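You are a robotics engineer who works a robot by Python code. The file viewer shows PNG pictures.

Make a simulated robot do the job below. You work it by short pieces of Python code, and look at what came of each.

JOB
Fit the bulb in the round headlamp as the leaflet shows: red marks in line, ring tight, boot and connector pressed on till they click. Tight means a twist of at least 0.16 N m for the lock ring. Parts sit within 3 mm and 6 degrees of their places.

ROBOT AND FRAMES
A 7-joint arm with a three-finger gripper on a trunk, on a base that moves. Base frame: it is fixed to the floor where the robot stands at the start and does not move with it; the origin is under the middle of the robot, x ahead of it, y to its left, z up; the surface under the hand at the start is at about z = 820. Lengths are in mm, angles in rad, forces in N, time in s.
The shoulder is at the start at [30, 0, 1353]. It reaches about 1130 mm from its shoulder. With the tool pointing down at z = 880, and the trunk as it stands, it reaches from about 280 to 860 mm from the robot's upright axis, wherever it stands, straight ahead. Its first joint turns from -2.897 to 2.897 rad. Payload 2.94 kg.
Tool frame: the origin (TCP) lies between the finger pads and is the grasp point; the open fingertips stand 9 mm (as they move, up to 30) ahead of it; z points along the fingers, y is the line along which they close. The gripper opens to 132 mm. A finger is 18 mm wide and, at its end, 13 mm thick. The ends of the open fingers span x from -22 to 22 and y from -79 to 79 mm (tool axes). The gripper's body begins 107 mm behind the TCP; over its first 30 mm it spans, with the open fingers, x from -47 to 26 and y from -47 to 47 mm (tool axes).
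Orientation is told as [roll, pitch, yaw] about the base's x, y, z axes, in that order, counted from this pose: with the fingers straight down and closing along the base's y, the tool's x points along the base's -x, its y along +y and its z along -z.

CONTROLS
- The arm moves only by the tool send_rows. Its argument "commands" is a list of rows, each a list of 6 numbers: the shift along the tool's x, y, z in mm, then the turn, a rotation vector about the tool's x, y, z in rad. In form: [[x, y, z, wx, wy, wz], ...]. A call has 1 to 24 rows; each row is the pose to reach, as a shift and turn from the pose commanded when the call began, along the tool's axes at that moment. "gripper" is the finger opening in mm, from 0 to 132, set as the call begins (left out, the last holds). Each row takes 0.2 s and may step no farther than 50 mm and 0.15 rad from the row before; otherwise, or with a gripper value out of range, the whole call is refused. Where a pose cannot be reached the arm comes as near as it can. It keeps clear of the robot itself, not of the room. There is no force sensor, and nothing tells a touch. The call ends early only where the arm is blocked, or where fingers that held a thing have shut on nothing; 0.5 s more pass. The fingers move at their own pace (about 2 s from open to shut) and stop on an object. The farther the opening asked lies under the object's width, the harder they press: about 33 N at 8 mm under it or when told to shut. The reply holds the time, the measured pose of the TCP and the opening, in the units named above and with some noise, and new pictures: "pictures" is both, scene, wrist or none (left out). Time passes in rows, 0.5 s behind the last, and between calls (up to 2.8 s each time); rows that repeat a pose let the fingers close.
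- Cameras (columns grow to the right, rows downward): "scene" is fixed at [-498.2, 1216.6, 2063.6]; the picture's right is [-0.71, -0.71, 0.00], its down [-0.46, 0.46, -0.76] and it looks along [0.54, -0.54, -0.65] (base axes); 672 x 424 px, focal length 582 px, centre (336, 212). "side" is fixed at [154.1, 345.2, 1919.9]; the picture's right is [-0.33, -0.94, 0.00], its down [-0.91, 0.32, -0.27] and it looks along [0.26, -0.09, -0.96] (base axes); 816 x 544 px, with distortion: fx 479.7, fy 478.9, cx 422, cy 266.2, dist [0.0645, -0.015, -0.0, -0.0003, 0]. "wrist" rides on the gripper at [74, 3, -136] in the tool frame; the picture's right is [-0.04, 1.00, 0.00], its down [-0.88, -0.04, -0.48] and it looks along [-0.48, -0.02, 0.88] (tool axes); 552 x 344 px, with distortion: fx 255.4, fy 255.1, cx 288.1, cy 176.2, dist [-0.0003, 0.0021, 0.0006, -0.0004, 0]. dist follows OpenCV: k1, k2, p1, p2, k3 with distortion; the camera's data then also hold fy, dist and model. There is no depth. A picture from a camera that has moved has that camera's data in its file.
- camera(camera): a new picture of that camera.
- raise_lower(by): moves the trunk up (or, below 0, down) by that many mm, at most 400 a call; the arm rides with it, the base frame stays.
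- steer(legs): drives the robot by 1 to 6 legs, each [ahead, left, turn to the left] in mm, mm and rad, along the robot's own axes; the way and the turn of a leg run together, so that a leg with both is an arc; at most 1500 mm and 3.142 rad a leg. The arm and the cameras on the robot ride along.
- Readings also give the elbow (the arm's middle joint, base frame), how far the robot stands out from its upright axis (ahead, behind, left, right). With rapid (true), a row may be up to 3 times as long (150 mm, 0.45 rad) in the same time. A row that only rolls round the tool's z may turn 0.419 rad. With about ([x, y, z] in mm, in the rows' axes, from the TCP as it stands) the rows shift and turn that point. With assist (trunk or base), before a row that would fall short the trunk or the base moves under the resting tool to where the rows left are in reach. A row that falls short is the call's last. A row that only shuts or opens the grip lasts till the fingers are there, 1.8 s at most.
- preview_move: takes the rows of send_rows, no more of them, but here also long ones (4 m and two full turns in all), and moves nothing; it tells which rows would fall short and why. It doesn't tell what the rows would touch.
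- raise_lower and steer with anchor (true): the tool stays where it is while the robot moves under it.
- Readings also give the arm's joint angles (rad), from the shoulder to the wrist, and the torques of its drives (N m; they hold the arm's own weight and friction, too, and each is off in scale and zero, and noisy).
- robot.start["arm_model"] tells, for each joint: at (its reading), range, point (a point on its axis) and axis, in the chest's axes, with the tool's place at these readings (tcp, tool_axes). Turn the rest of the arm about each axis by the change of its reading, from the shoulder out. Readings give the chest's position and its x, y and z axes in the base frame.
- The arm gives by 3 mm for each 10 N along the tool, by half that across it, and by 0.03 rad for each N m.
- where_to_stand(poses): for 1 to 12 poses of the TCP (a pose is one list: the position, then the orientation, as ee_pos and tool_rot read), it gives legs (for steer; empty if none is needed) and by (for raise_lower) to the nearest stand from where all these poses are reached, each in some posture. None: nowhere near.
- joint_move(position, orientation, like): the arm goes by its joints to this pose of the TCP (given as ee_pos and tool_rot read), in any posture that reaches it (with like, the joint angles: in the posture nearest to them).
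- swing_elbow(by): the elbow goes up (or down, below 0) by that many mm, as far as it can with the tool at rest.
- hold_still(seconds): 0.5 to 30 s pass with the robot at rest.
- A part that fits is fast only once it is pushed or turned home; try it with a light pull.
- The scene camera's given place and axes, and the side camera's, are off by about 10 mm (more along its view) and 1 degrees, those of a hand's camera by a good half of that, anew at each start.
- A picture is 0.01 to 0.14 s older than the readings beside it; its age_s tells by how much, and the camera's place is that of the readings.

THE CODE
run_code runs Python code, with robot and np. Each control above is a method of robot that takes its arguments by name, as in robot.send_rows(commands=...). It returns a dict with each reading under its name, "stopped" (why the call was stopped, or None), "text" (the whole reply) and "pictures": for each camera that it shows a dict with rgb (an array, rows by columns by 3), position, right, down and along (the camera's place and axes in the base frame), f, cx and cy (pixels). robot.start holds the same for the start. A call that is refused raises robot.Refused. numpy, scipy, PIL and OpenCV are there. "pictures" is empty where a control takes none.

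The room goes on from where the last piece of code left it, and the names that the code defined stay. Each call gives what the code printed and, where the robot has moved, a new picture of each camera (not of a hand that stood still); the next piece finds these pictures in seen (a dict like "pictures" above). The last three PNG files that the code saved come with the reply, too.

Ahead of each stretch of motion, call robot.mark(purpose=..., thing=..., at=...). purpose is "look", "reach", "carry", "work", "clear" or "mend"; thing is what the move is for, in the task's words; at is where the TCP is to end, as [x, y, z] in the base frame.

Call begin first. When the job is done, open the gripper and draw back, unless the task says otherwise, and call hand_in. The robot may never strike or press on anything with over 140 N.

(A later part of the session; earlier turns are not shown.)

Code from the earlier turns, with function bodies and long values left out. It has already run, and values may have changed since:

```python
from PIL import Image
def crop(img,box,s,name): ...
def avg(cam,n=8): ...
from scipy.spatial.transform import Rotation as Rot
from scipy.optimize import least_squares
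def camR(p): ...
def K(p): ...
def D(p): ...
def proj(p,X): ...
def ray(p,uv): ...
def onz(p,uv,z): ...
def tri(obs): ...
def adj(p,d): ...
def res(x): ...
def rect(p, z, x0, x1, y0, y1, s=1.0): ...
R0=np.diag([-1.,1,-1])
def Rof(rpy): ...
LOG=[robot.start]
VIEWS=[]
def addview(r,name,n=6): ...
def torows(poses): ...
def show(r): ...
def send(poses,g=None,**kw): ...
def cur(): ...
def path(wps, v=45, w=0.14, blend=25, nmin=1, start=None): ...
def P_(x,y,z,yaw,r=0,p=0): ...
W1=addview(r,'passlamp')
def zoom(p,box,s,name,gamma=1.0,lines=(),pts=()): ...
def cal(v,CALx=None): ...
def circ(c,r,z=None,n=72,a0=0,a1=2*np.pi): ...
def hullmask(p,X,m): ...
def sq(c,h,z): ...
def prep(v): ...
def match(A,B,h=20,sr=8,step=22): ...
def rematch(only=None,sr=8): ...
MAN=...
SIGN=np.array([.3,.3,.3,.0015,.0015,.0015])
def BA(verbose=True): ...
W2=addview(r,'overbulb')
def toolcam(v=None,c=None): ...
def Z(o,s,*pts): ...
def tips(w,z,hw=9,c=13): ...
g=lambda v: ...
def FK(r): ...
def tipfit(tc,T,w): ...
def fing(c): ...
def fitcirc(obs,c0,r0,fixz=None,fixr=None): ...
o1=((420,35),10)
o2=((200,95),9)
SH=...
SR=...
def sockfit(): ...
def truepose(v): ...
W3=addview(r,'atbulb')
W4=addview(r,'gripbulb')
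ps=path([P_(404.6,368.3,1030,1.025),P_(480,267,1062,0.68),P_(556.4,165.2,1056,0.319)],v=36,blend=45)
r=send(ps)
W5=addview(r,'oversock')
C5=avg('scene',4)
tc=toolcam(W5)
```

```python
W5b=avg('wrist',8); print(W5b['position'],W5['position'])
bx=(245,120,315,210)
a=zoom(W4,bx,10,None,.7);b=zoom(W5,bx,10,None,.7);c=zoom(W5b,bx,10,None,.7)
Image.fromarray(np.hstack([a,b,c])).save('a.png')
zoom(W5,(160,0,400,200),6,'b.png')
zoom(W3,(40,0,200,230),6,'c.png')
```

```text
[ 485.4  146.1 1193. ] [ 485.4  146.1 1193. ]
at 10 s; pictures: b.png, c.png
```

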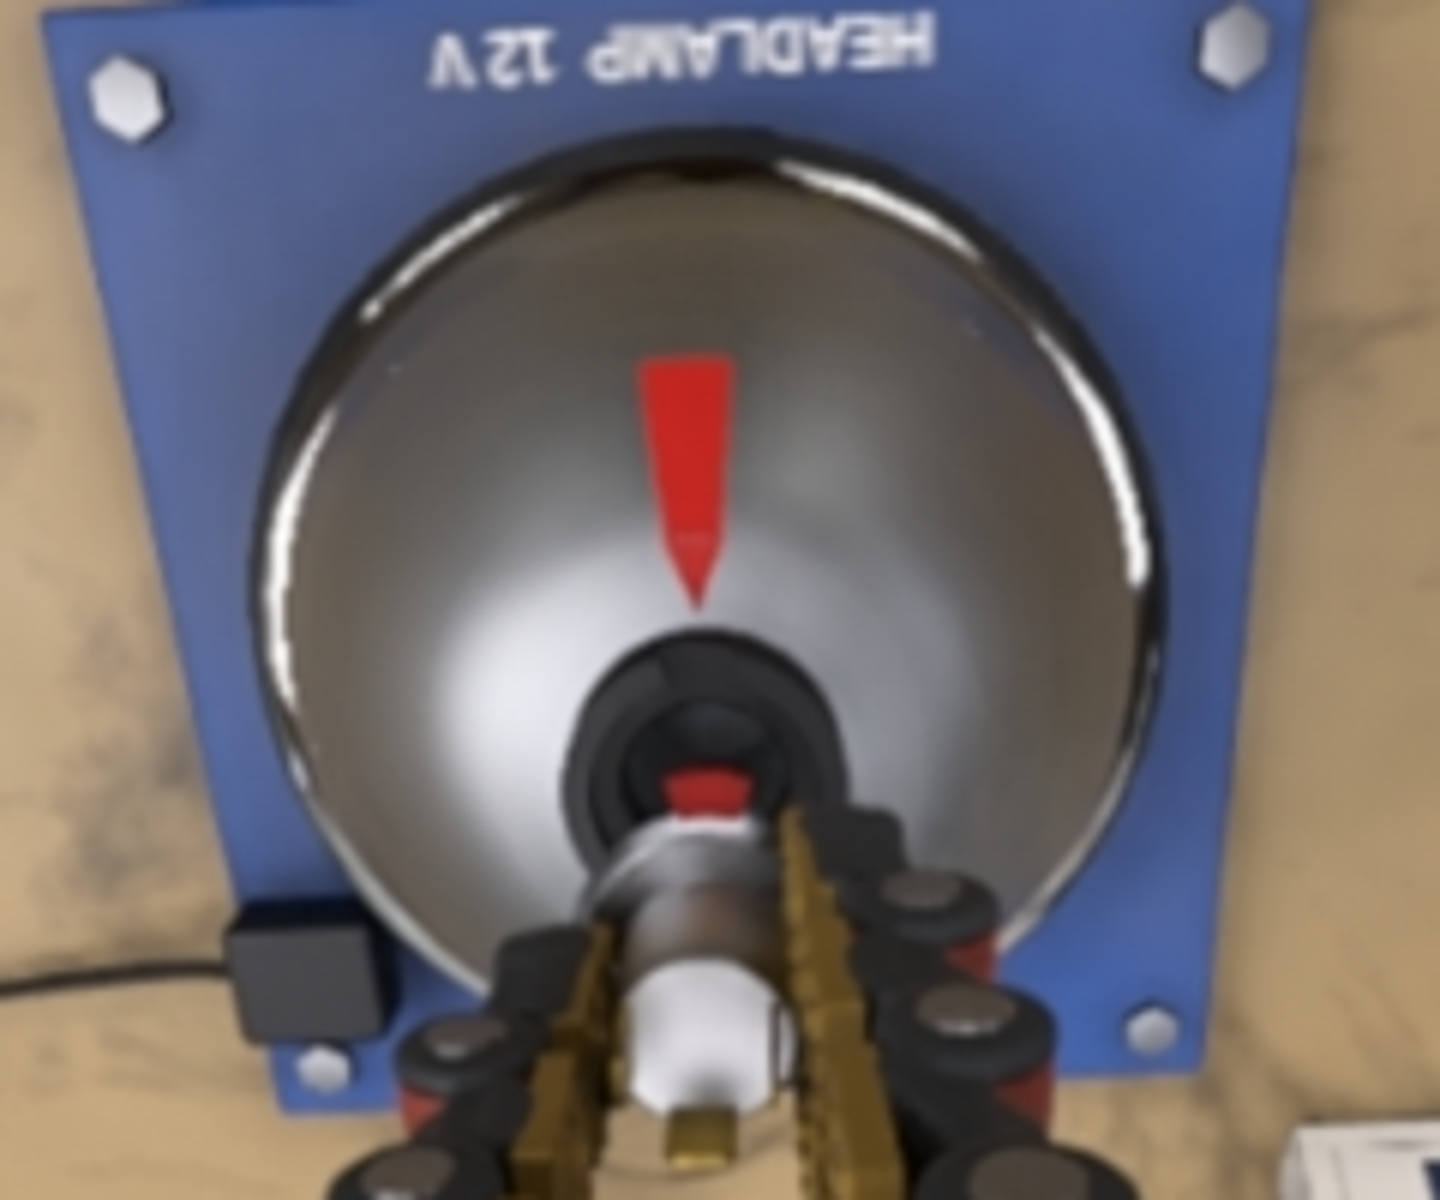

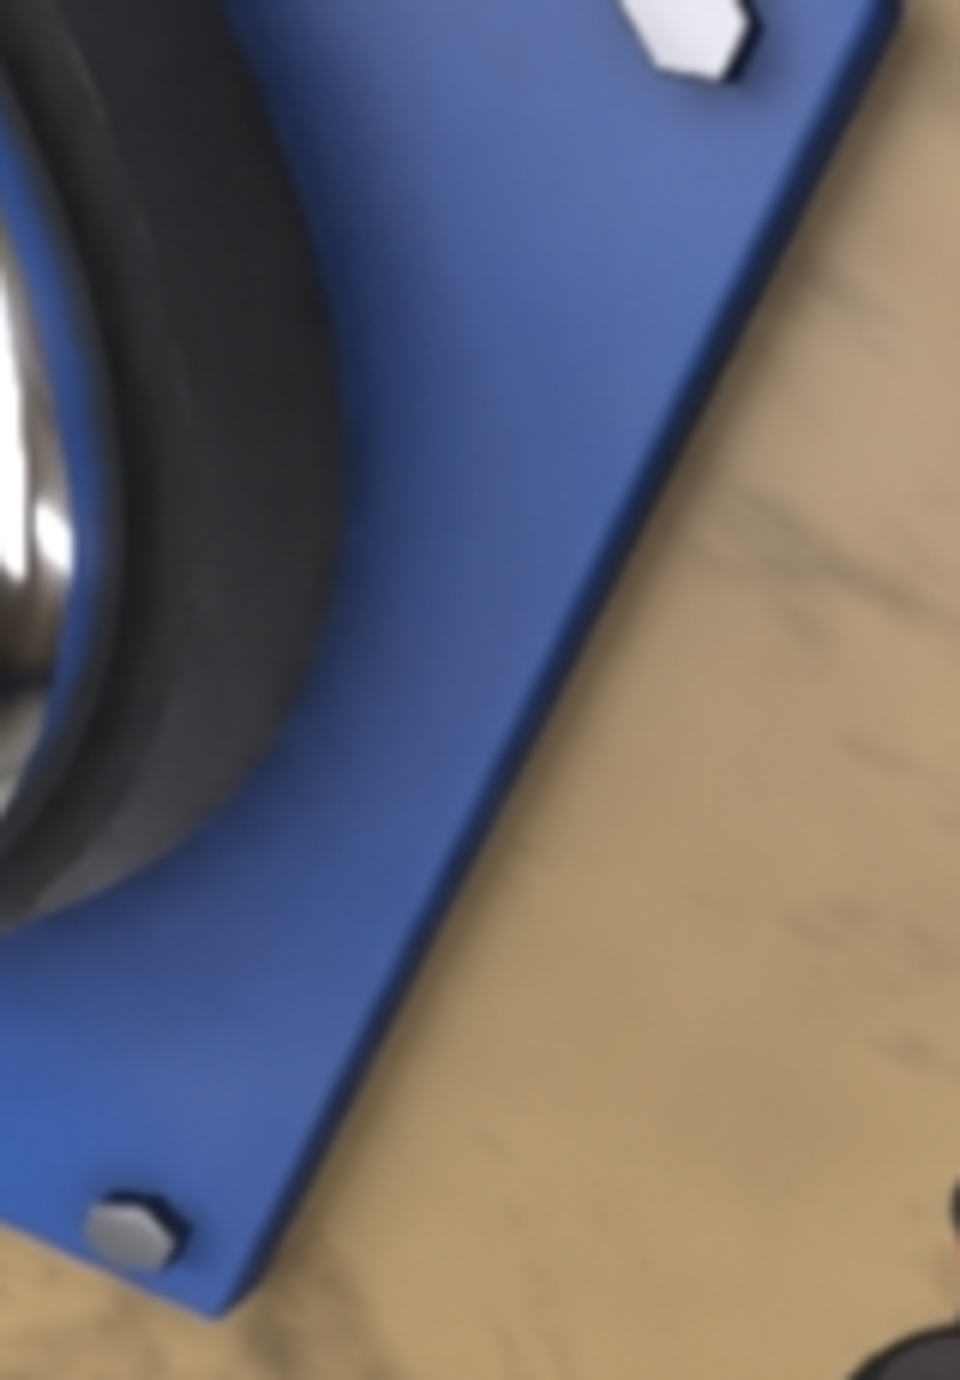

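```python
o5=((160,0),6)
for n,uv in (('boltA',(128,99)),('boltB',(1236,44)),('boltC',(1152,1032)),('redtip',(697,614))): MAN[n]['oversock']=tuple(Z(*o5,uv)[0])
MAN['boltD']={'side':(446.8,158),'oversock':tuple(Z(*o5,(324,1069))[0])}
MAN['boltC']['atbulb']=tuple(Z((40,0),6,(130,1238))[0])
MAN['boltB']['atbulb']=tuple(Z((40,0),6,(683,12))[0])
MAN['tab']['atbulb']=tuple(Z((200,95),9,(677,358))[0])
MAN['h1']['atbulb']=tuple(Z((200,95),9,(170,438))[0]);MAN['h2']['atbulb']=tuple(Z((200,95),9,(1246,302))[0])
SIGN[:]=[.6,.6,.4,.0015,.0015,.0015]
import warnings; warnings.filterwarnings('ignore')
rematch(['gripbulb','oversock','atbulb']);BA(2)
for v in VIEWS: print(v['name'],truepose(v)[0]-v['cmd'][0],(truepose(v)[1]-v['cmd'][1])*1000,'| ee-true',v['ee']-truepose(v)[0],(v['rpy']-truepose(v)[1])*1000)
Image.fromarray(np.hstack([a,b])).save('a.png')
```

```text
('side', 'scene') 67 0.15
('side', 'start') 38 0.1
('side', 'passlamp') 41 0.1
('scene', 'start') 26 0.18
('scene', 'passlamp') 35 0.18
('start', 'passlamp') 29 0.09
('side', 'overbulb') 11 0.15
('scene', 'overbulb') 10 0.13
('passlamp', 'overbulb') 4 0.09
('side', 'atbulb') 5 0.11
('scene', 'atbulb') 5 0.17
('side', 'gripbulb') 7 0.14
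('side', 'oversock') 55 0.11
('scene', 'gripbulb') 6 0.18
('scene', 'oversock') 37 0.21
('start', 'oversock') 35 0.12
('passlamp', 'oversock') 43 0.11
('overbulb', 'oversock') 5 0.1
('atbulb', 'gripbulb') 7 0.12
boltA [487.426  28.232 833.838] 0.32
boltB [418.438 235.118 834.17 ] 0.31
redtip [532.126 157.931 936.055] 0.3
boltC [625.773 303.926 833.4  ] 0.29
tab [394.069 351.254 881.331] 0.24
h1 [454.617 343.506 824.931] 0.3
h2 [354.363 393.285 825.914] 0.37
boltD [696.188  96.182 830.097] 0.09
he [ 4.885 -3.706 -0.285] [ 9.423 19.324 10.063] sd [0.324 0.608 0.826] [1.35  1.145 1.165] zt 818.035290550937 1.0893261346462946
   start [0.111 0.092 0.058] [ 0.512  0.161 -0.741]
   passlamp [ 0.531 -0.209 -0.067] [-0.815  0.681  0.56 ]
   overbulb [-0.311  0.54   0.   ] [ 0.036 -0.014 -0.231]
   atbulb [ 0.335 -0.238  0.146] [ 0.342 -0.088  0.041]
   gripbulb [ 0.38  -0.117 -0.005] [ 0.272  0.006 -0.85 ]
   oversock [-1.014 -0.086 -0.113] [ 0.405 -0.109  1.248]
start [0.384 0.34  0.398] [1.175 2.366 0.384] | ee-true [-0.384 -0.34  -0.398] [-0.175  0.634 -0.384]
passlamp [-0.068  1.013  1.128] [-3.553 -0.206  0.857] | ee-true [ 0.068 -0.013  0.172] [ 0.553 -0.794  0.143]
overbulb [0.108 0.433 2.76 ] [-2.11   3.336  5.613] | ee-true [ 0.292  1.567 -0.06 ] [-0.89  -0.336  1.387]
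atbulb [-0.591  0.389  1.069] [-1.134  7.598 -0.787] | ee-true [-0.409 -0.589 -0.269] [ 0.134 -0.598 -0.213]
gripbulb [-1.354 -0.035  1.424] [-4.387 -0.397 -0.607] | ee-true [-0.146 -0.665 -0.424] [ 0.387  2.397 -0.393]
oversock [-0.809  1.73   0.74 ] [-1.443  0.524  2.572] | ee-true [0.009 0.47  0.96 ] [-0.557 -1.524 -0.572]
at 10 s; pictures: a.png
```

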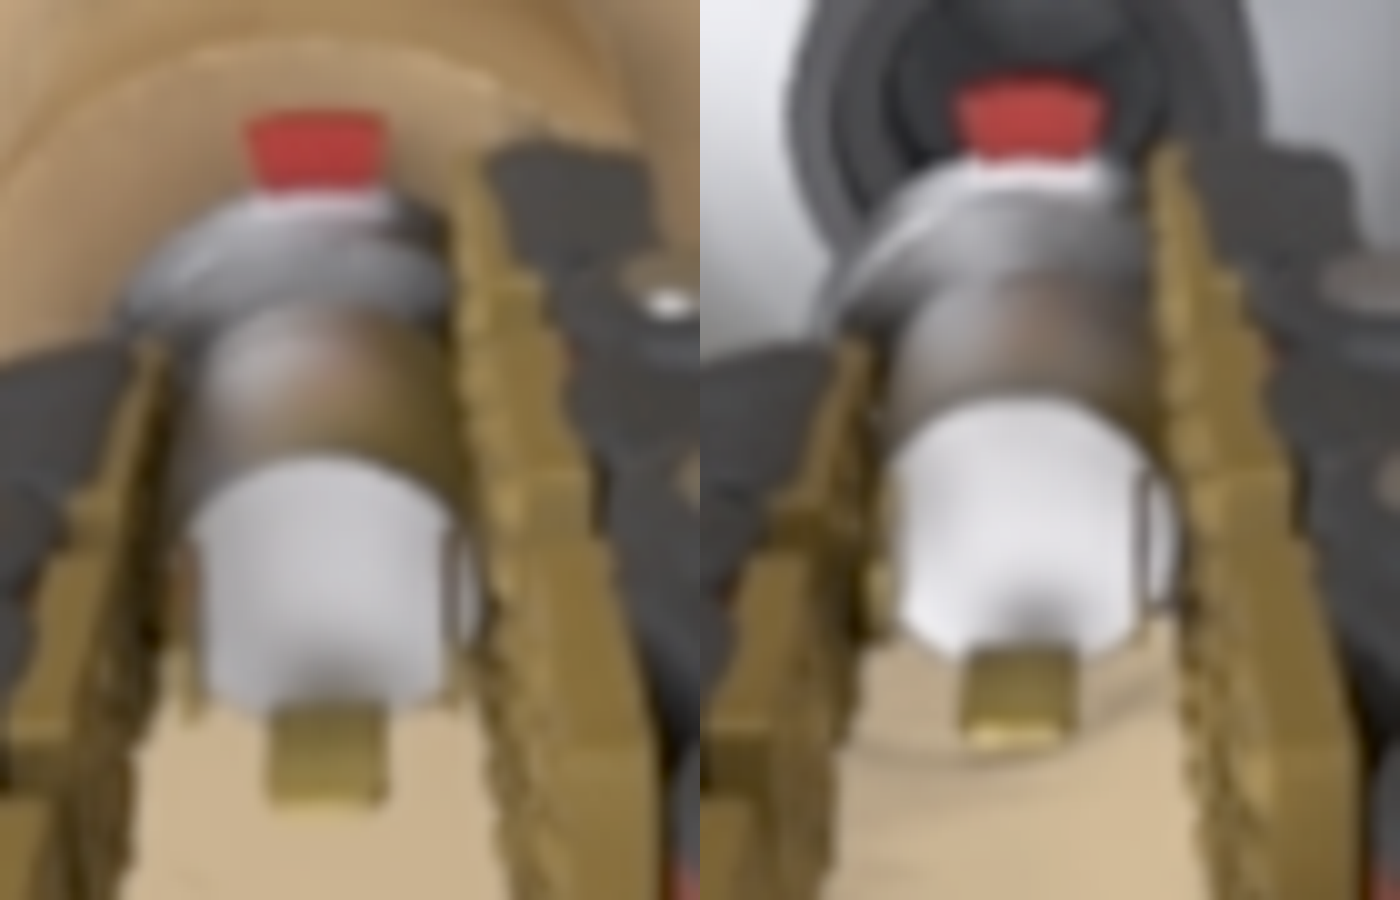

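```python
p1,p2,p3=cal(W1),cal(W2),cal(W3)
o3=((200,95),9)
fl=fitcirc([(p1,Z(*o1,(619,580),(650,485),(800,372),(860,358),(930,385),(965,440),(640,660),(790,688))),(p2,Z(*o2,(550,370),(570,290),(640,228),(800,232),(865,290),(891,375),(870,455),(570,445))),(p3,Z(*o3,(477,600),(520,470),(600,408),(770,412),(860,480),(915,600),(885,700)))],[404,370,881],18)
bt=fitcirc([(p1,Z(*o1,(885,590),(920,520),(1000,470),(1088,560),(900,655),(935,678))),(p2,Z(*o2,(717,371),(650,398),(790,405),(655,540),(775,545))),(p3,Z(*o3,(680,632),(600,658),(770,665),(826,760),(600,855),(770,862)))],[404,370,915],10)
print(fl,bt)
print('prong',tri([(p1,Z(*o1,(1075,685))[0]),(p2,Z(*o2,(674,597))[0]),(p3,Z(*o3,(632,950))[0])]),tri([(p1,Z(*o1,(1143,630))[0]),(p2,Z(*o2,(754,599))[0]),(p3,Z(*o3,(746,947))[0])]))
print('tab',onz(p3,Z(*o3,(611,326),(740,321),(675,316),(628,399),(732,395)),882))
print('side prong tips',onz(p3,Z(*o3,(563,872),(803,862)),921))
def bulbmodel():
    L=[circ([0,0,0],17.7),circ([0,0,-27.5],10.2),np.r_[circ([0,0,0],17.7,n=5,a0=-.23,a1=.23),circ([0,0,0],23,n=5,a0=.23,a1=-.23),circ([0,0,0],17.7,n=1,a0=-.23)],
       np.array([[-8.2,-3.8,-27.5],[-8.2,-3.8,-39.5],[-8.2,3.8,-39.5],[-8.2,3.8,-27.5]]),np.array([[0,0,0],[0,0,48.]])]
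    for s_ in(1,-1): L.append(np.array([[3.8,8*s_,-27.5],[3.8,8*s_,-39.5],[-3.8,8*s_,-39.5],[-3.8,8*s_,-27.5]]))
    return L
def tf(L,t,rv): R=Rot.from_rotvec(rv).as_matrix(); return [np.array(t)+X@R.T for X in L]
def toW(L,v): t,e=truepose(v); return [t+X@Rof(e).T for X in L]
def fingL(w,z=29.7): 
    return [np.array([[a,s_*w/2,z],[b,s_*w/2,z],[b,s_*(w/2+12),z-2],[a,s_*(w/2+12),z-2],[a,s_*w/2,z]]) for a,b,s_ in((4,22,1),(-22,-4,1),(-9,9,-1))]
L=toW(tf(bulbmodel(),[0,0,36.5],[0,0,0])+fingL(21.6),W5)+[circ([556.6,166.1,952.5],23.2)]
zoom(cal(C5),(322,135,362,185),24,'a.png',0.7,L)
S5=avg('side',4)
zoom(cal(S5),(420,170,465,220),24,'b.png',0.6,L)
```

```text
(array([404.843, 368.78 , 882.185,  18.301]), np.float64(0.46)) (array([404.691, 368.541, 909.49 ,  10.054]), np.float64(0.49))
prong (array([412.129, 373.345, 921.756]), [array([ 0.1, -0.1]), array([0.1, 0.3]), array([-0.2, -0.3])]) (array([405.833, 377.69 , 920.669]), [array([0.2, 0.2]), array([0.2, 0.4]), array([-0.4, -0.9])])
tab [[396.568 346.305 882.   ]
 [388.124 351.555 882.   ]
 [392.035 348.421 882.   ]
 [398.932 351.837 882.   ]
 [392.021 356.137 882.   ]]
side prong tips [[412.638 366.331 921.   ]
 [398.936 374.804 921.   ]]
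at 10 s; pictures: a.png, b.png
```

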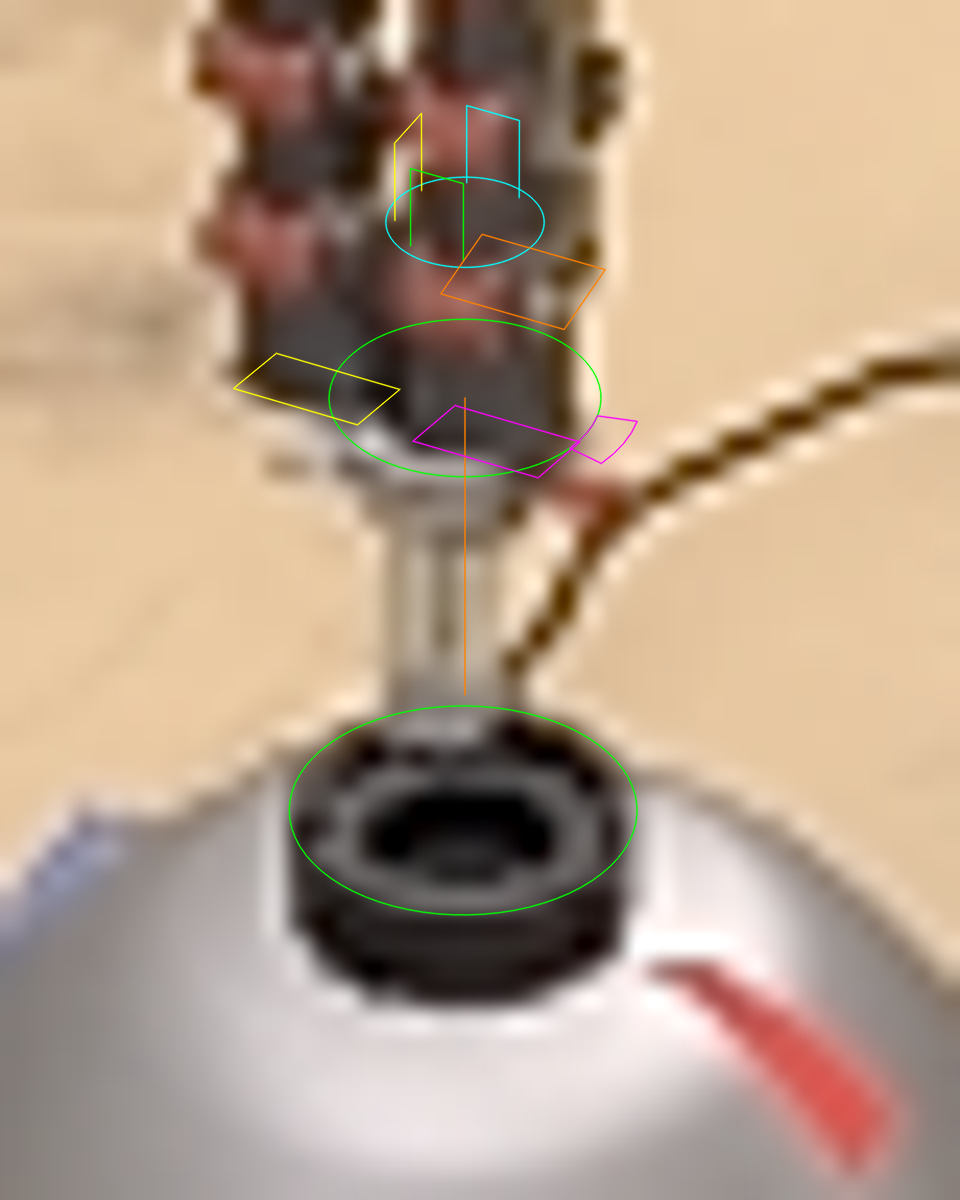

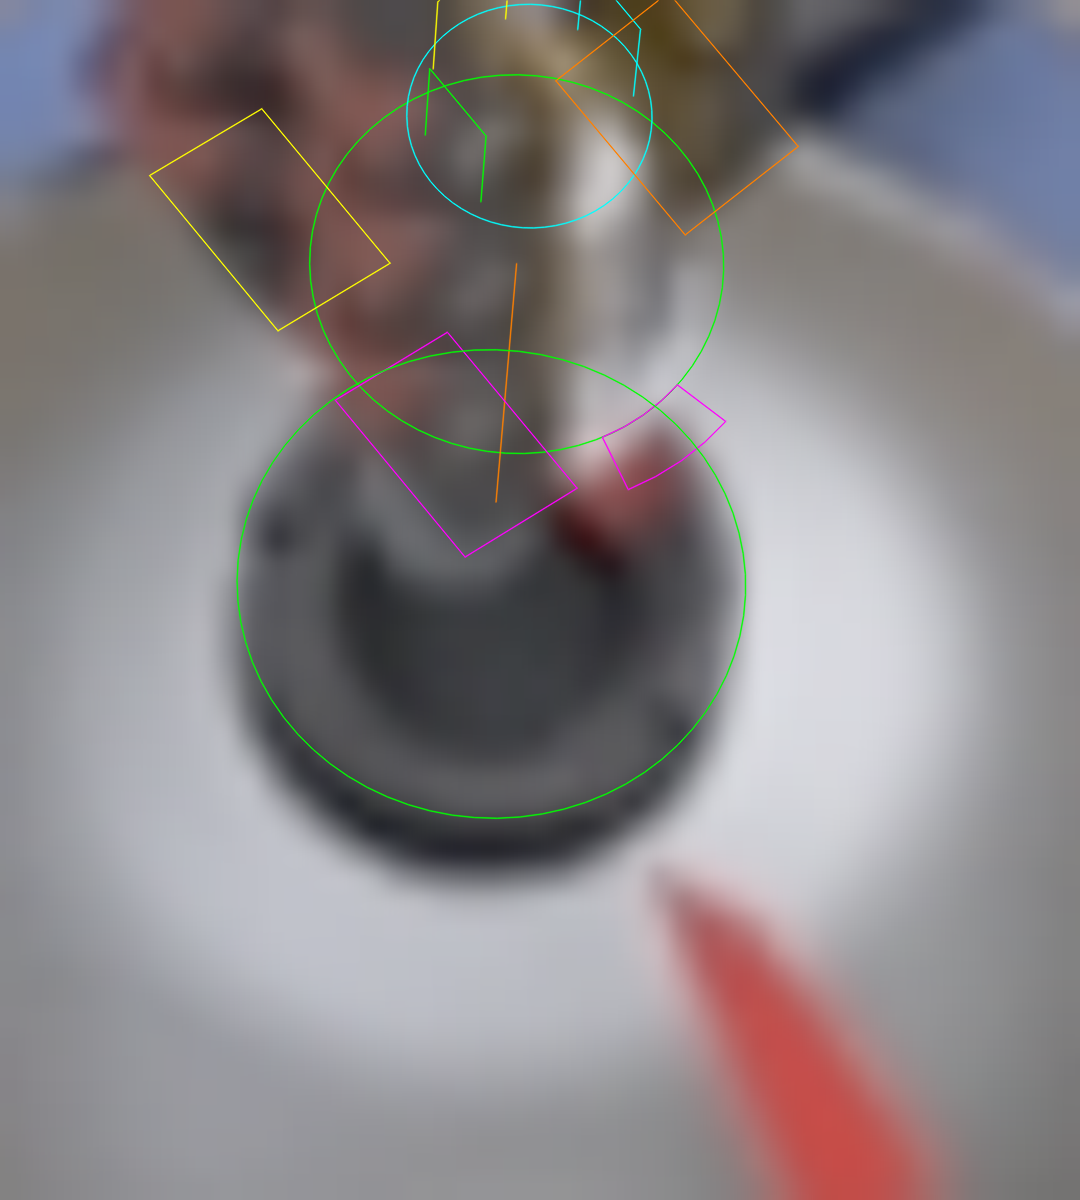

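```python
ob_=((245,120),10)
MP=np.array([[23.3,-5,0],[23.3,5,0],[17.8,0,0],[10.1,0,-27.4],[-8.0,-3.85,-39],[-8.0,3.85,-39],[-8,0,-27.4],[-2.2,-8.05,-39],[-2.2,8.05,-39]])
U4=Z(*ob_,(243,119),(388,114),(318,194),(322,456),(267,810),(389,808),(328,703),(190,722),(452,714))
U5=Z(*ob_,(254,86),(408,86),(333,165),(323,397),(260,750),(379,748),(321,647),(178,650),(444,643))
def fitbulb(U,v,ext=(),x0=[0,0,37,0,0,0],sr=.05):
    tc=toolcam()
    def f(x):
        r=[((proj(tc,tf([MP],x[:3],x[3:])[0])-U)/np.array([.5]*7+[1]*2)[:,None]).ravel(),x[3:5]/sr]
        for c,uv in ext: r.append((proj(cal(c),toW(tf([np.array([[20.5,0,0.]])],x[:3],x[3:]),v)[0])[0]-uv)/.5)
        return np.concatenate(r)
    s=least_squares(f,x0,x_scale='jac'); print(s.x,np.sqrt(np.diag(np.linalg.inv(s.jac.T@s.jac))),s.fun.round(1)); return s.x
fitbulb(U4,W4);fitbulb(U5,W5)
xb=fitbulb(U5,W5,[(C5,Z((322,135),24,(585,495))[0]),(S5,Z((420,170),24,(622,500))[0])])
print(tri([(cal(W5),Z(*ob_,(332,120))[0]),(cal(C5),Z((322,135),24,(585,495))[0]),(cal(S5),Z((420,170),24,(622,500))[0])]),truepose(W5))
print(W5['age_s'],C5['age_s'],S5['age_s'])
SH.append((W5,Z((220,95),10,(572,218),(490,243),(440,305),(433,370),(660,243),(705,295),(715,345))))
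SR.append((W5,Z((220,95),10,(335,370),(345,440),(385,510),(815,370))))
sockfit()
```

```text
[-1.013  0.011 36.107  0.012 -0.004  0.033] [0.561 0.475 1.747 0.016 0.019 0.02 ] [ 0.1 -0.2  0.   0.2  0.1 -0.4 -0.5  0.4 -0.4 -0.7  0.3 -0.9  0.   1.   0.1  0.6  0.6  0.7  0.2 -0.1]
[-0.023  0.573 38.932 -0.011 -0.056  0.055] [0.613 0.472 1.965 0.016 0.019 0.02 ] [ 1.2 -0.3 -1.2 -0.  -0.3 -0.8 -0.3  0.6 -0.9 -1.7  0.3 -1.1  0.5  2.   0.7  0.8  0.6  1.6 -0.2 -1.1]
[-1.065  0.574 42.555 -0.016 -0.027  0.055] [0.468 0.483 1.468 0.016 0.016 0.021] [ 1.7 -0.  -1.1  0.2  0.  -0.9 -0.3  1.6 -0.6 -2.2 -0.1 -1.6  0.5  1.1  1.   0.8  0.2  1.7 -0.3 -0.5  0.6 -0.9  1.2 -2.2]
(array([ 536.619,  163.105, 1011.733]), [array([ 1.1, -0.2]), array([0.1, 0.2]), array([ 0.2, -0.6])]) (array([ 555.591,  166.93 , 1056.74 ]), array([-0.001,  0.001,  0.322]))
0.05 0.023 0.038
hole (array([555.764, 165.594, 947.532,  13.298]), np.float64(0.74)) rim (array([556.395, 165.989, 952.886,  23.507]), np.float64(0.48))
at 10 s; pictures: none, as the robot has not moved
```

```python
robot.mark(purpose='carry',thing='bulb',at=[555.6,165,992])
r=send(path([P_(556.0,164.2,1009,0.365)],v=20))
W6=addview(r,'bulbin1'); W6['held']=26
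C6=avg('scene',4);S6=avg('side',4)
rematch(['bulbin1']);BA(False);print(truepose(W6))
SOCK=np.array([556.4,165.9,952.8]);YS=0.319
def sockL():
    a=YS+np.pi
    return [circ(SOCK,23.3),circ(SOCK,13.3,947.5),np.r_[circ(SOCK,18.8,n=2,a0=a-.26,a1=a+.26),circ(SOCK,23.3,n=2,a0=a+.26,a1=a-.26),circ(SOCK,18.8,n=1,a0=a-.26)]]
bx=(235,100,325,210)
Image.fromarray(np.hstack([zoom(W6,bx,10,None,.6),zoom(cal(W6),bx,10,None,.6,sockL()+toW(tf(bulbmodel(),xb[:3],xb[3:]),W6))])).save('a.png')
L=toW(tf(bulbmodel(),xb[:3],xb[3:])+fingL(21.6),W6)+[circ(SOCK,23.2)]
zoom(cal(C6),(322,140,362,185),24,'b.png',0.7,L)
zoom(cal(S6),(420,170,465,220),24,'c.png',0.6,L)
```

```text
t 11.8 stopped None | ee [553.3, 165.1, 1010.9] [0.002, 0.003, 0.362] w 21.6 | err [-2.7  0.9  1.9] [ 0.002  0.003 -0.003]
   q [-0.304, 0.442, 0.621, 1.587, 0.005, 0.492, -0.063] tau [0.73, -31.39, -23.79, -9.64, -0.09, -0.3, 0.08] chest [5.3, 4.3, 1351.7]
(array([ 554.118,  165.543, 1011.483]), array([0.002, 0.005, 0.361]))
at 12 s; pictures: scene, wrist, side, a.png, b.png, c.png
```

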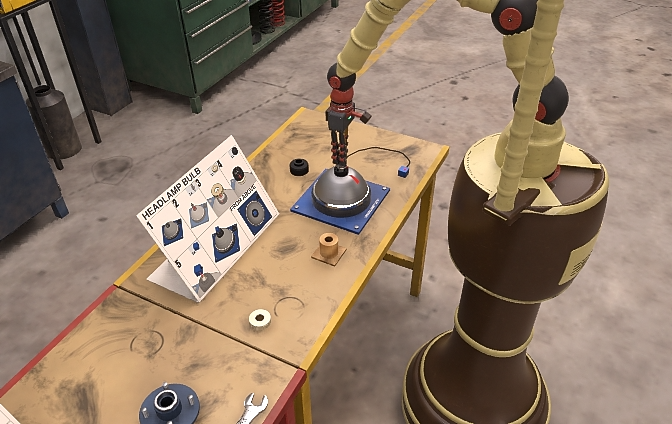

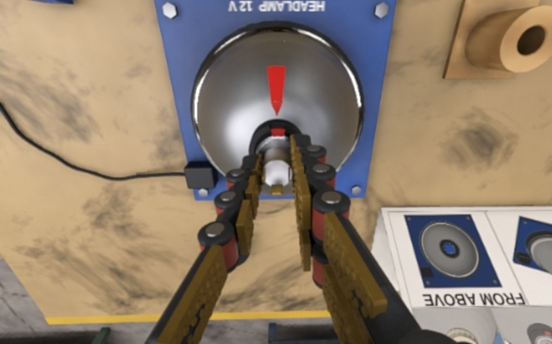

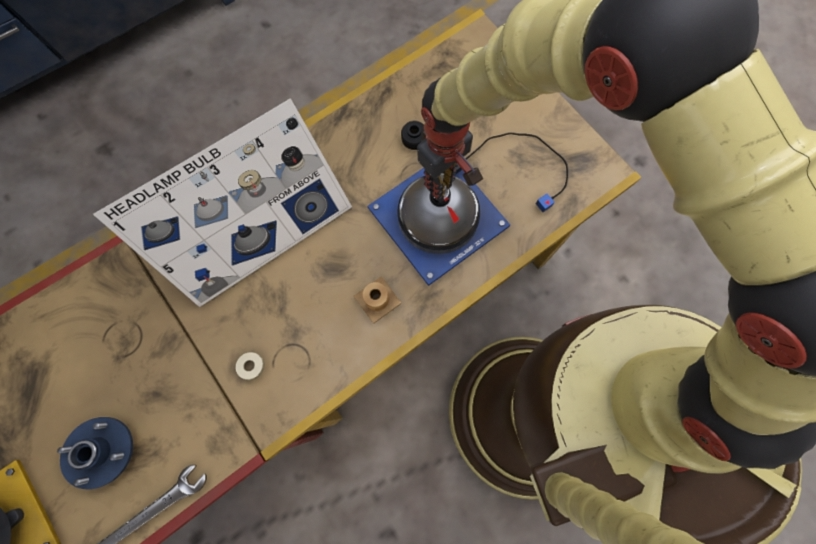

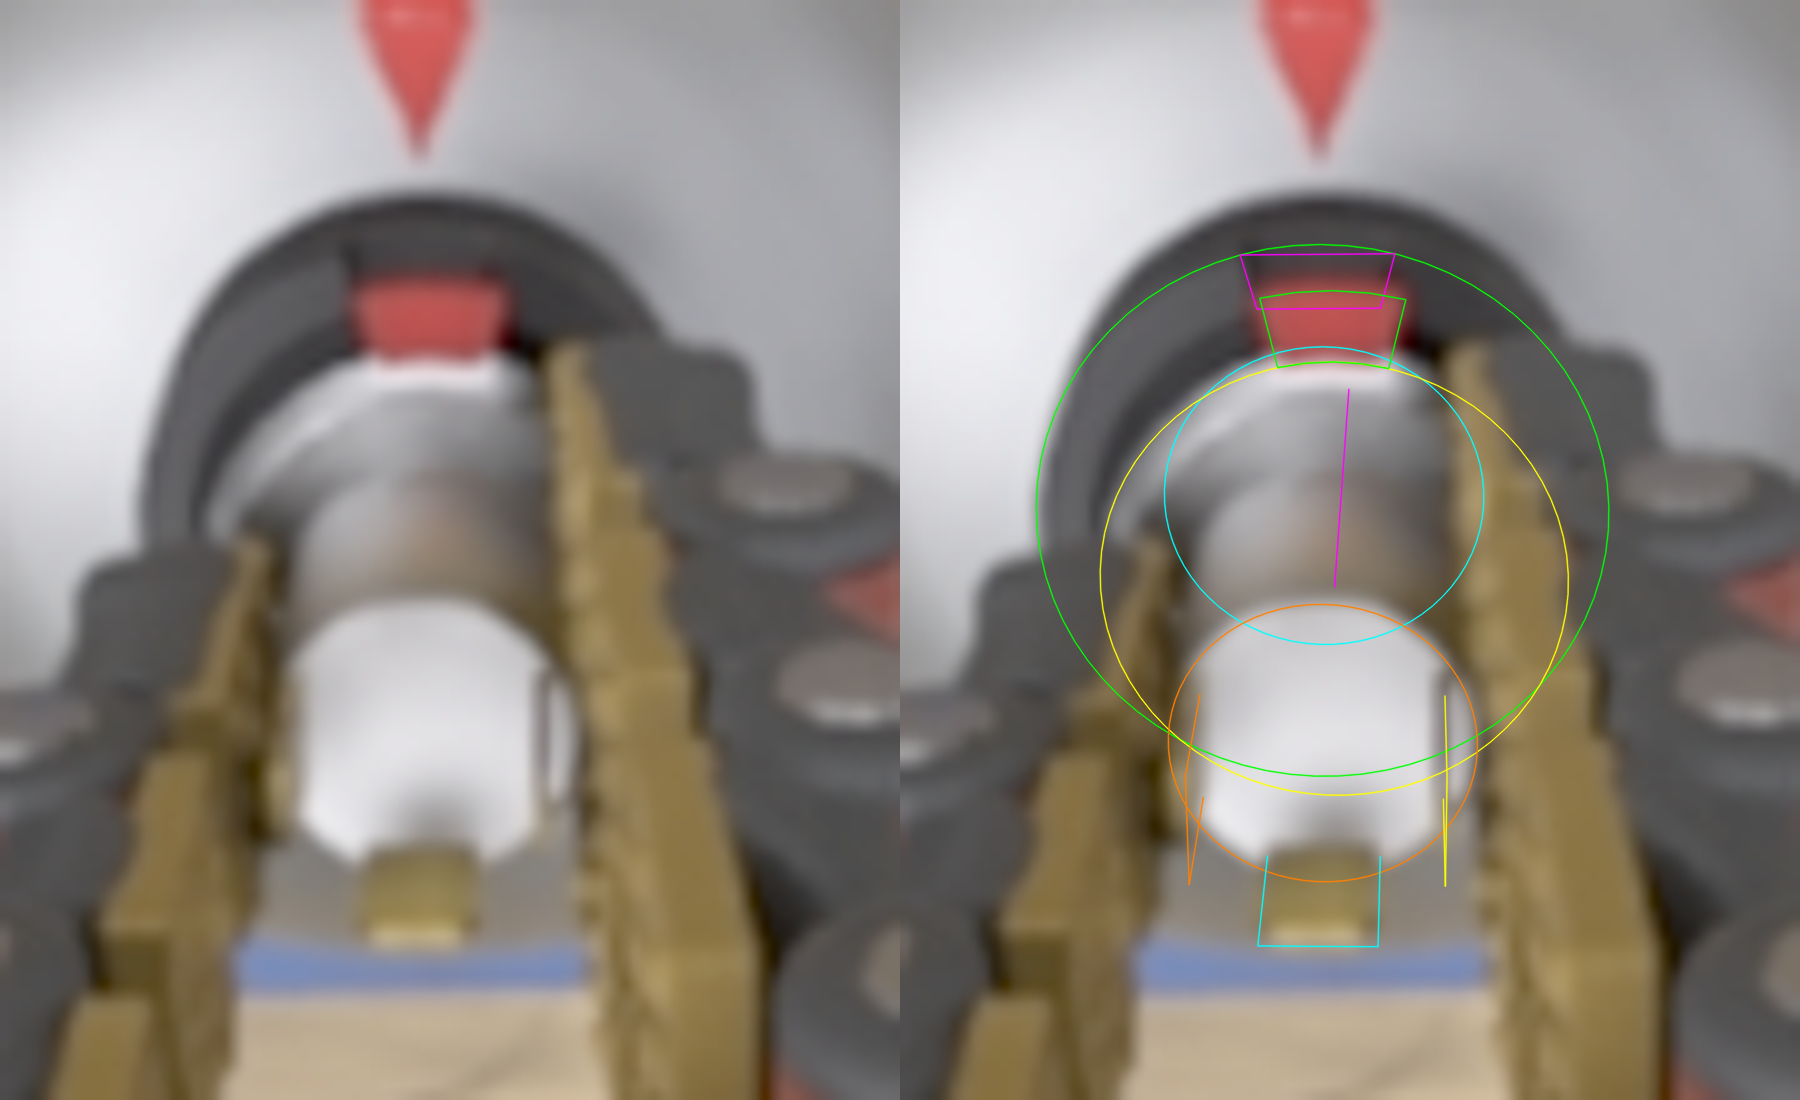

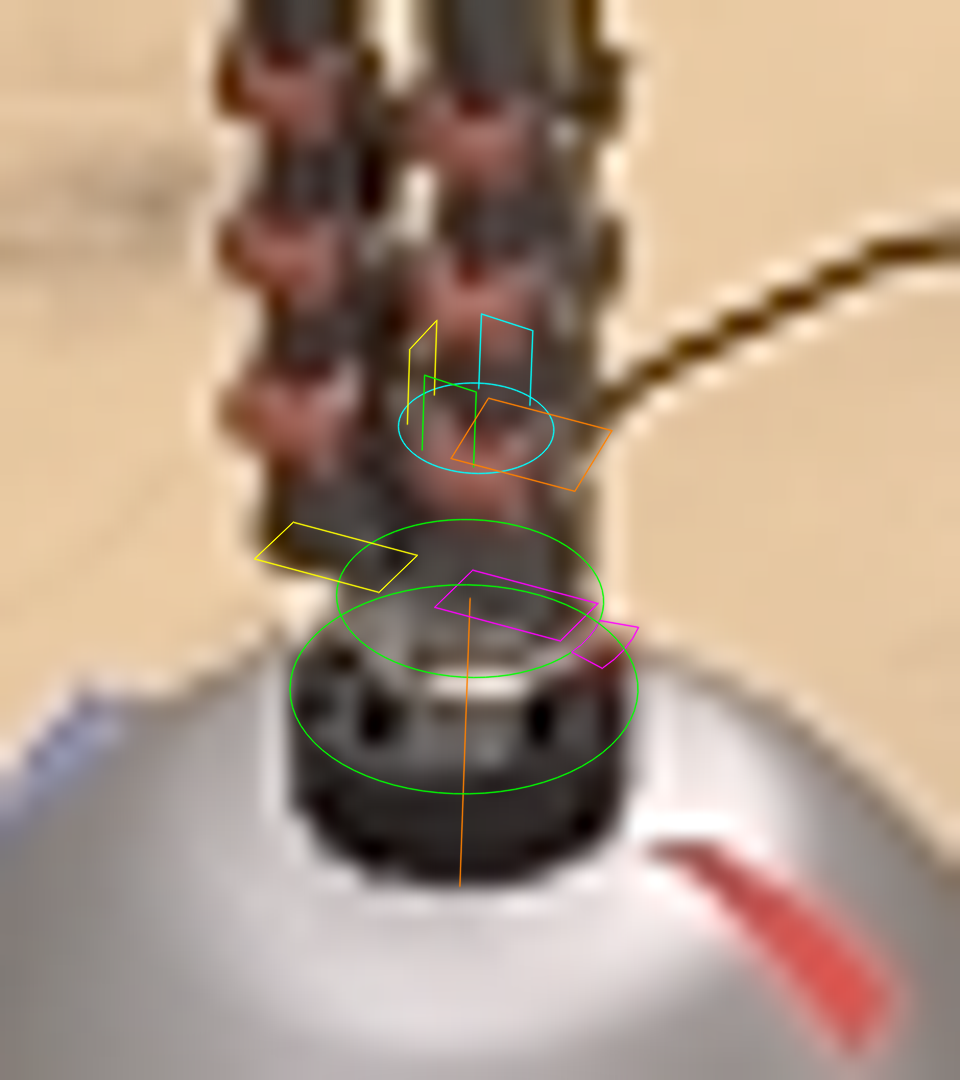

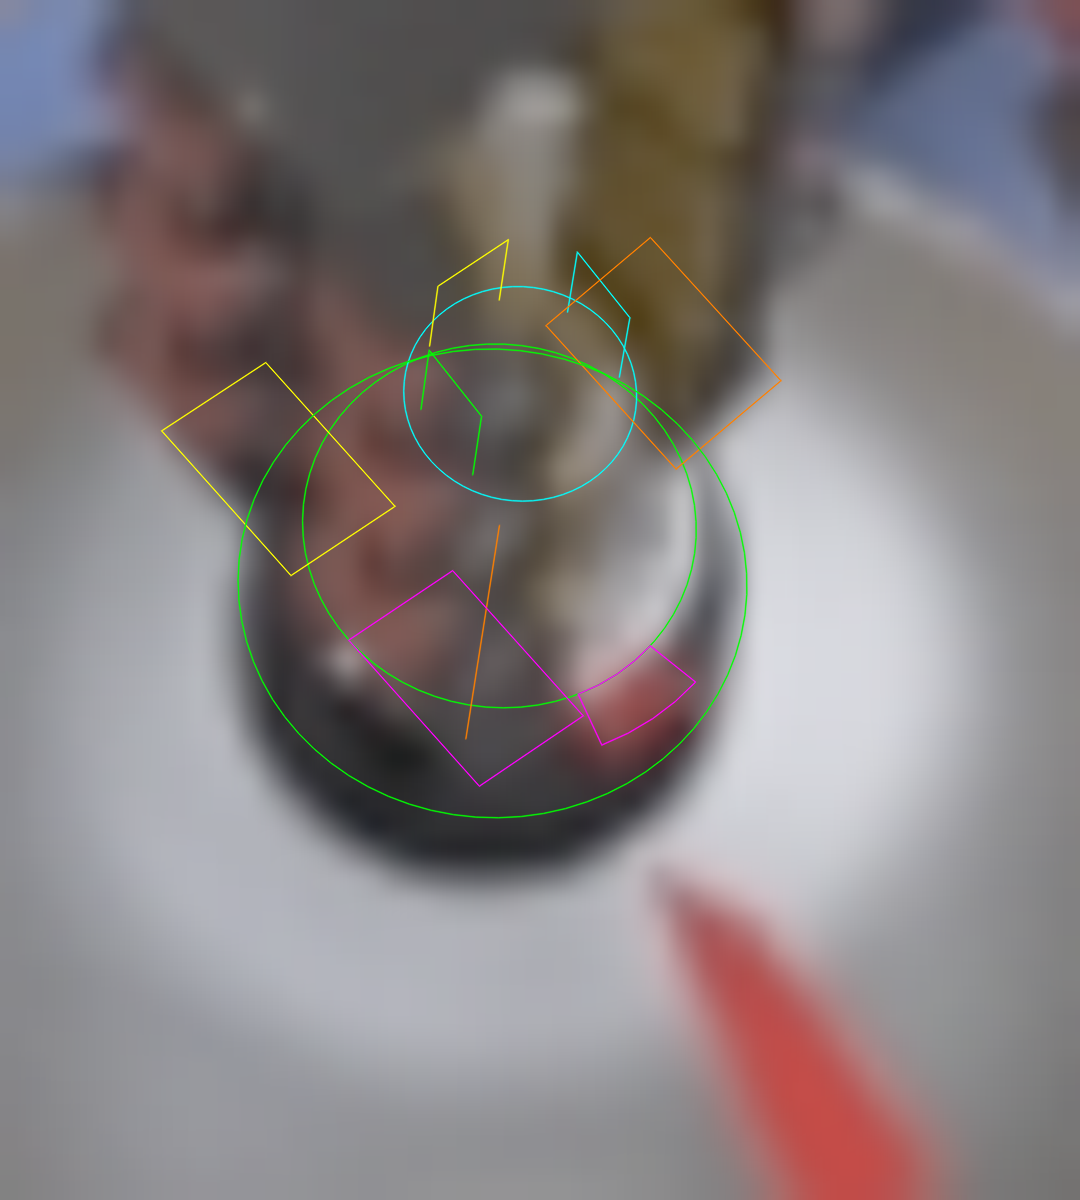

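```python
r=send([P_(557.2,163.8,1005,0.365),P_(557.6,163.7,1001,0.365),P_(557.6,163.7,998,0.365)])
W7=addview(r,'bulbin2'); W7['held']=26
rematch(['bulbin2']);BA(False);print(truepose(W7))
Image.fromarray(np.hstack([zoom(W7,bx,10,None,.6),zoom(cal(W7),bx,10,None,.6,sockL()+toW(tf(bulbmodel(),xb[:3],xb[3:]),W7))])).save('a.png')
```

```text
t 12.9 stopped None | ee [556.0, 165.4, 999.7] [0.002, 0.003, 0.36] w 21.6 | err [-1.6  1.7  1.7] [ 0.002  0.003 -0.005]
   q [-0.302, 0.464, 0.627, 1.573, 0.005, 0.478, -0.065] tau [-0.04, -31.35, -24.0, -9.84, -0.28, -0.14, 0.19] chest [5.3, 4.2, 1351.7]
(array([556.144, 164.996, 999.992]), array([0.002, 0.004, 0.361]))
at 13 s; pictures: scene, wrist, side, a.png
```

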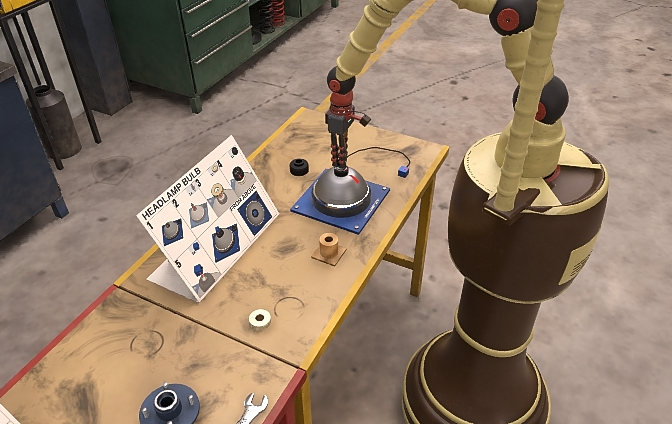

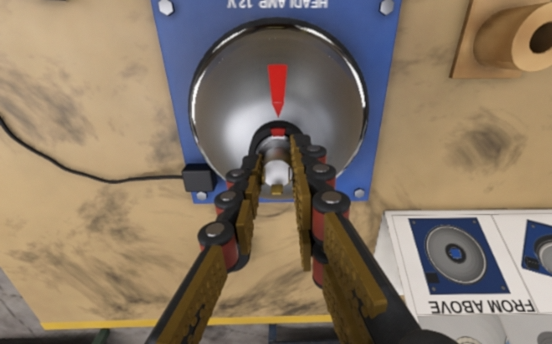

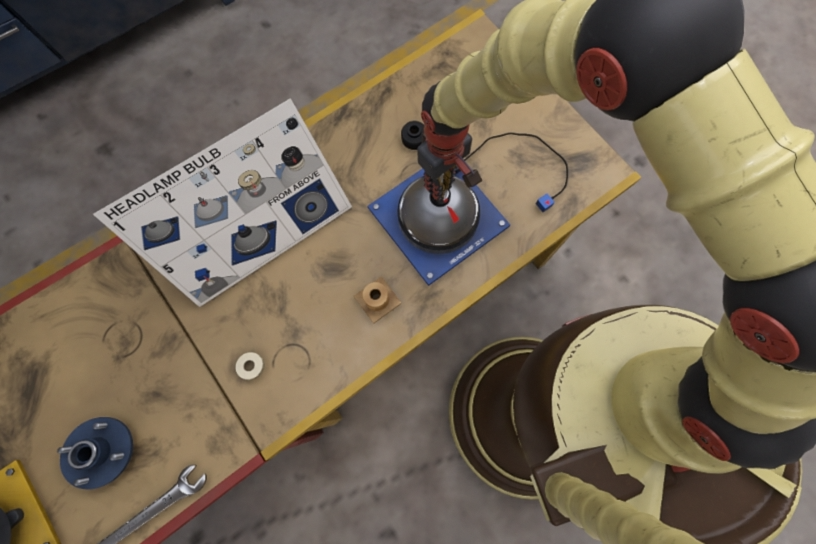

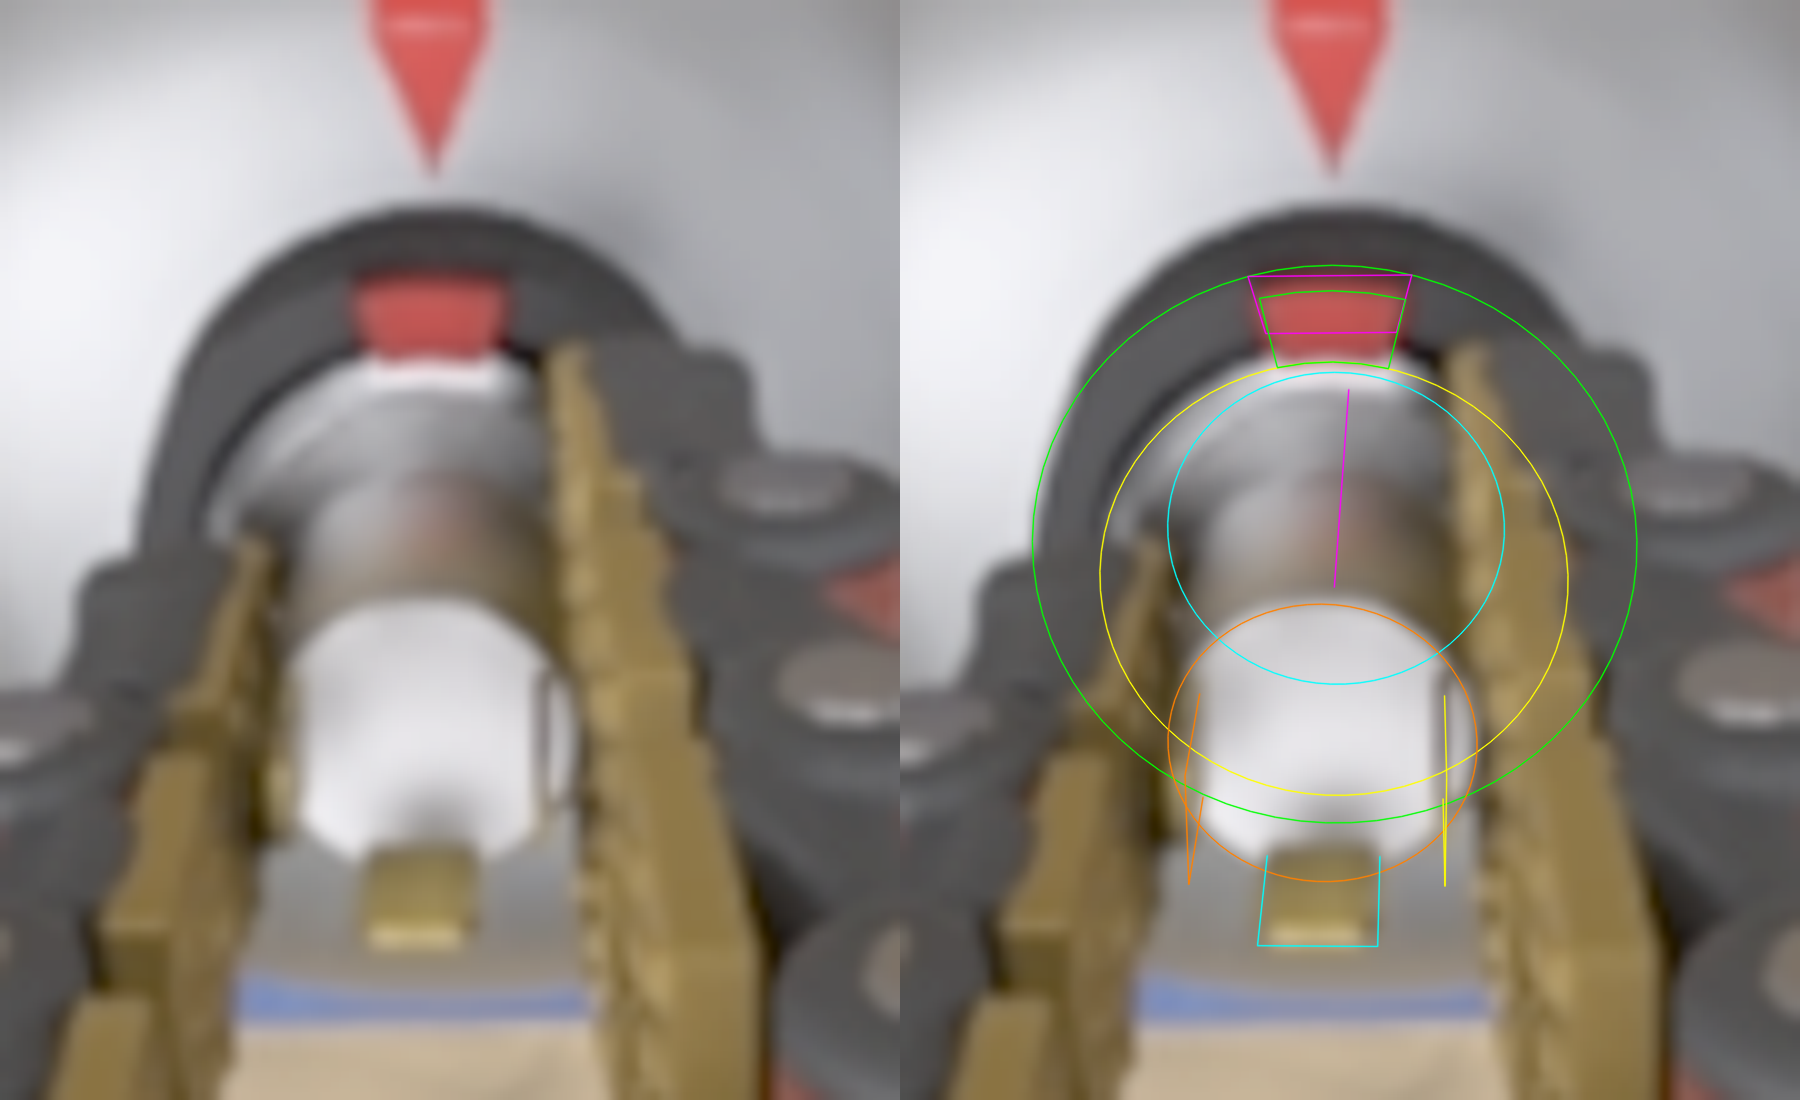

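```python
robot.mark(purpose='work',thing='bulb',at=[556,165,992])
r=send([P_(557.5,163.7,994.5,0.365),P_(557.5,163.7,991,0.365),P_(557.5,163.7,987.5,0.365)])
W8=addview(r,'bulbin3'); W8['held']=26
rematch(['bulbin3']);BA(False);print(truepose(W8))
Image.fromarray(np.hstack([zoom(W8,bx,10,None,.6),zoom(cal(W8),bx,10,None,.6,sockL()+toW(tf(bulbmodel(),xb[:3],xb[3:]),W8))])).save('a.png')
def jac(r):
    m=robot.start['arm_model']; R=np.eye(3); t=np.zeros(3); ax=[];pt=[]
    for i in range(7):
        a=np.array(m['axis'][i]);a=a/np.linalg.norm(a); c=np.array(m['point'][i])
        ax.append(R@a); pt.append(R@c+t)
        Ri=Rot.from_rotvec(a*(r['joint angles'][i]-m['at'][i])).as_matrix(); t=R@(c-Ri@c)+t; R=R@Ri
    tcp=R@np.array(m['tcp'])+t
    return np.array([np.r_[np.cross(a,(tcp-p)/1000),a] for a,p in zip(ax,pt)])
def force(r,r0):
    J=jac(r); d=np.array(r['joint torques'])-r0['joint torques']
    return np.linalg.lstsq(J[:4,:3],d[:4],rcond=None)[0],d[4:]
print(force(LOG[-1],LOG[-2]))
```

```text
t 13.7 stopped None | ee [556.0, 163.7, 992.8] [-0.002, 0.002, 0.361] w 21.6 | err [-1.5  0.   5.3] [-0.002  0.002 -0.004]
   q [-0.304, 0.478, 0.63, 1.564, -0.002, 0.468, -0.058] tau [-0.13, -26.76, -20.21, -7.89, -0.11, -0.23, 0.21] chest [5.8, 2.8, 1351.2]
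(array([556.369, 165.093, 993.004]), array([-0.001,  0.002,  0.362]))
(array([-0.158,  0.111, -8.332]), array([ 0.17, -0.09,  0.02]))
at 14 s; pictures: scene, wrist, side, a.png
```

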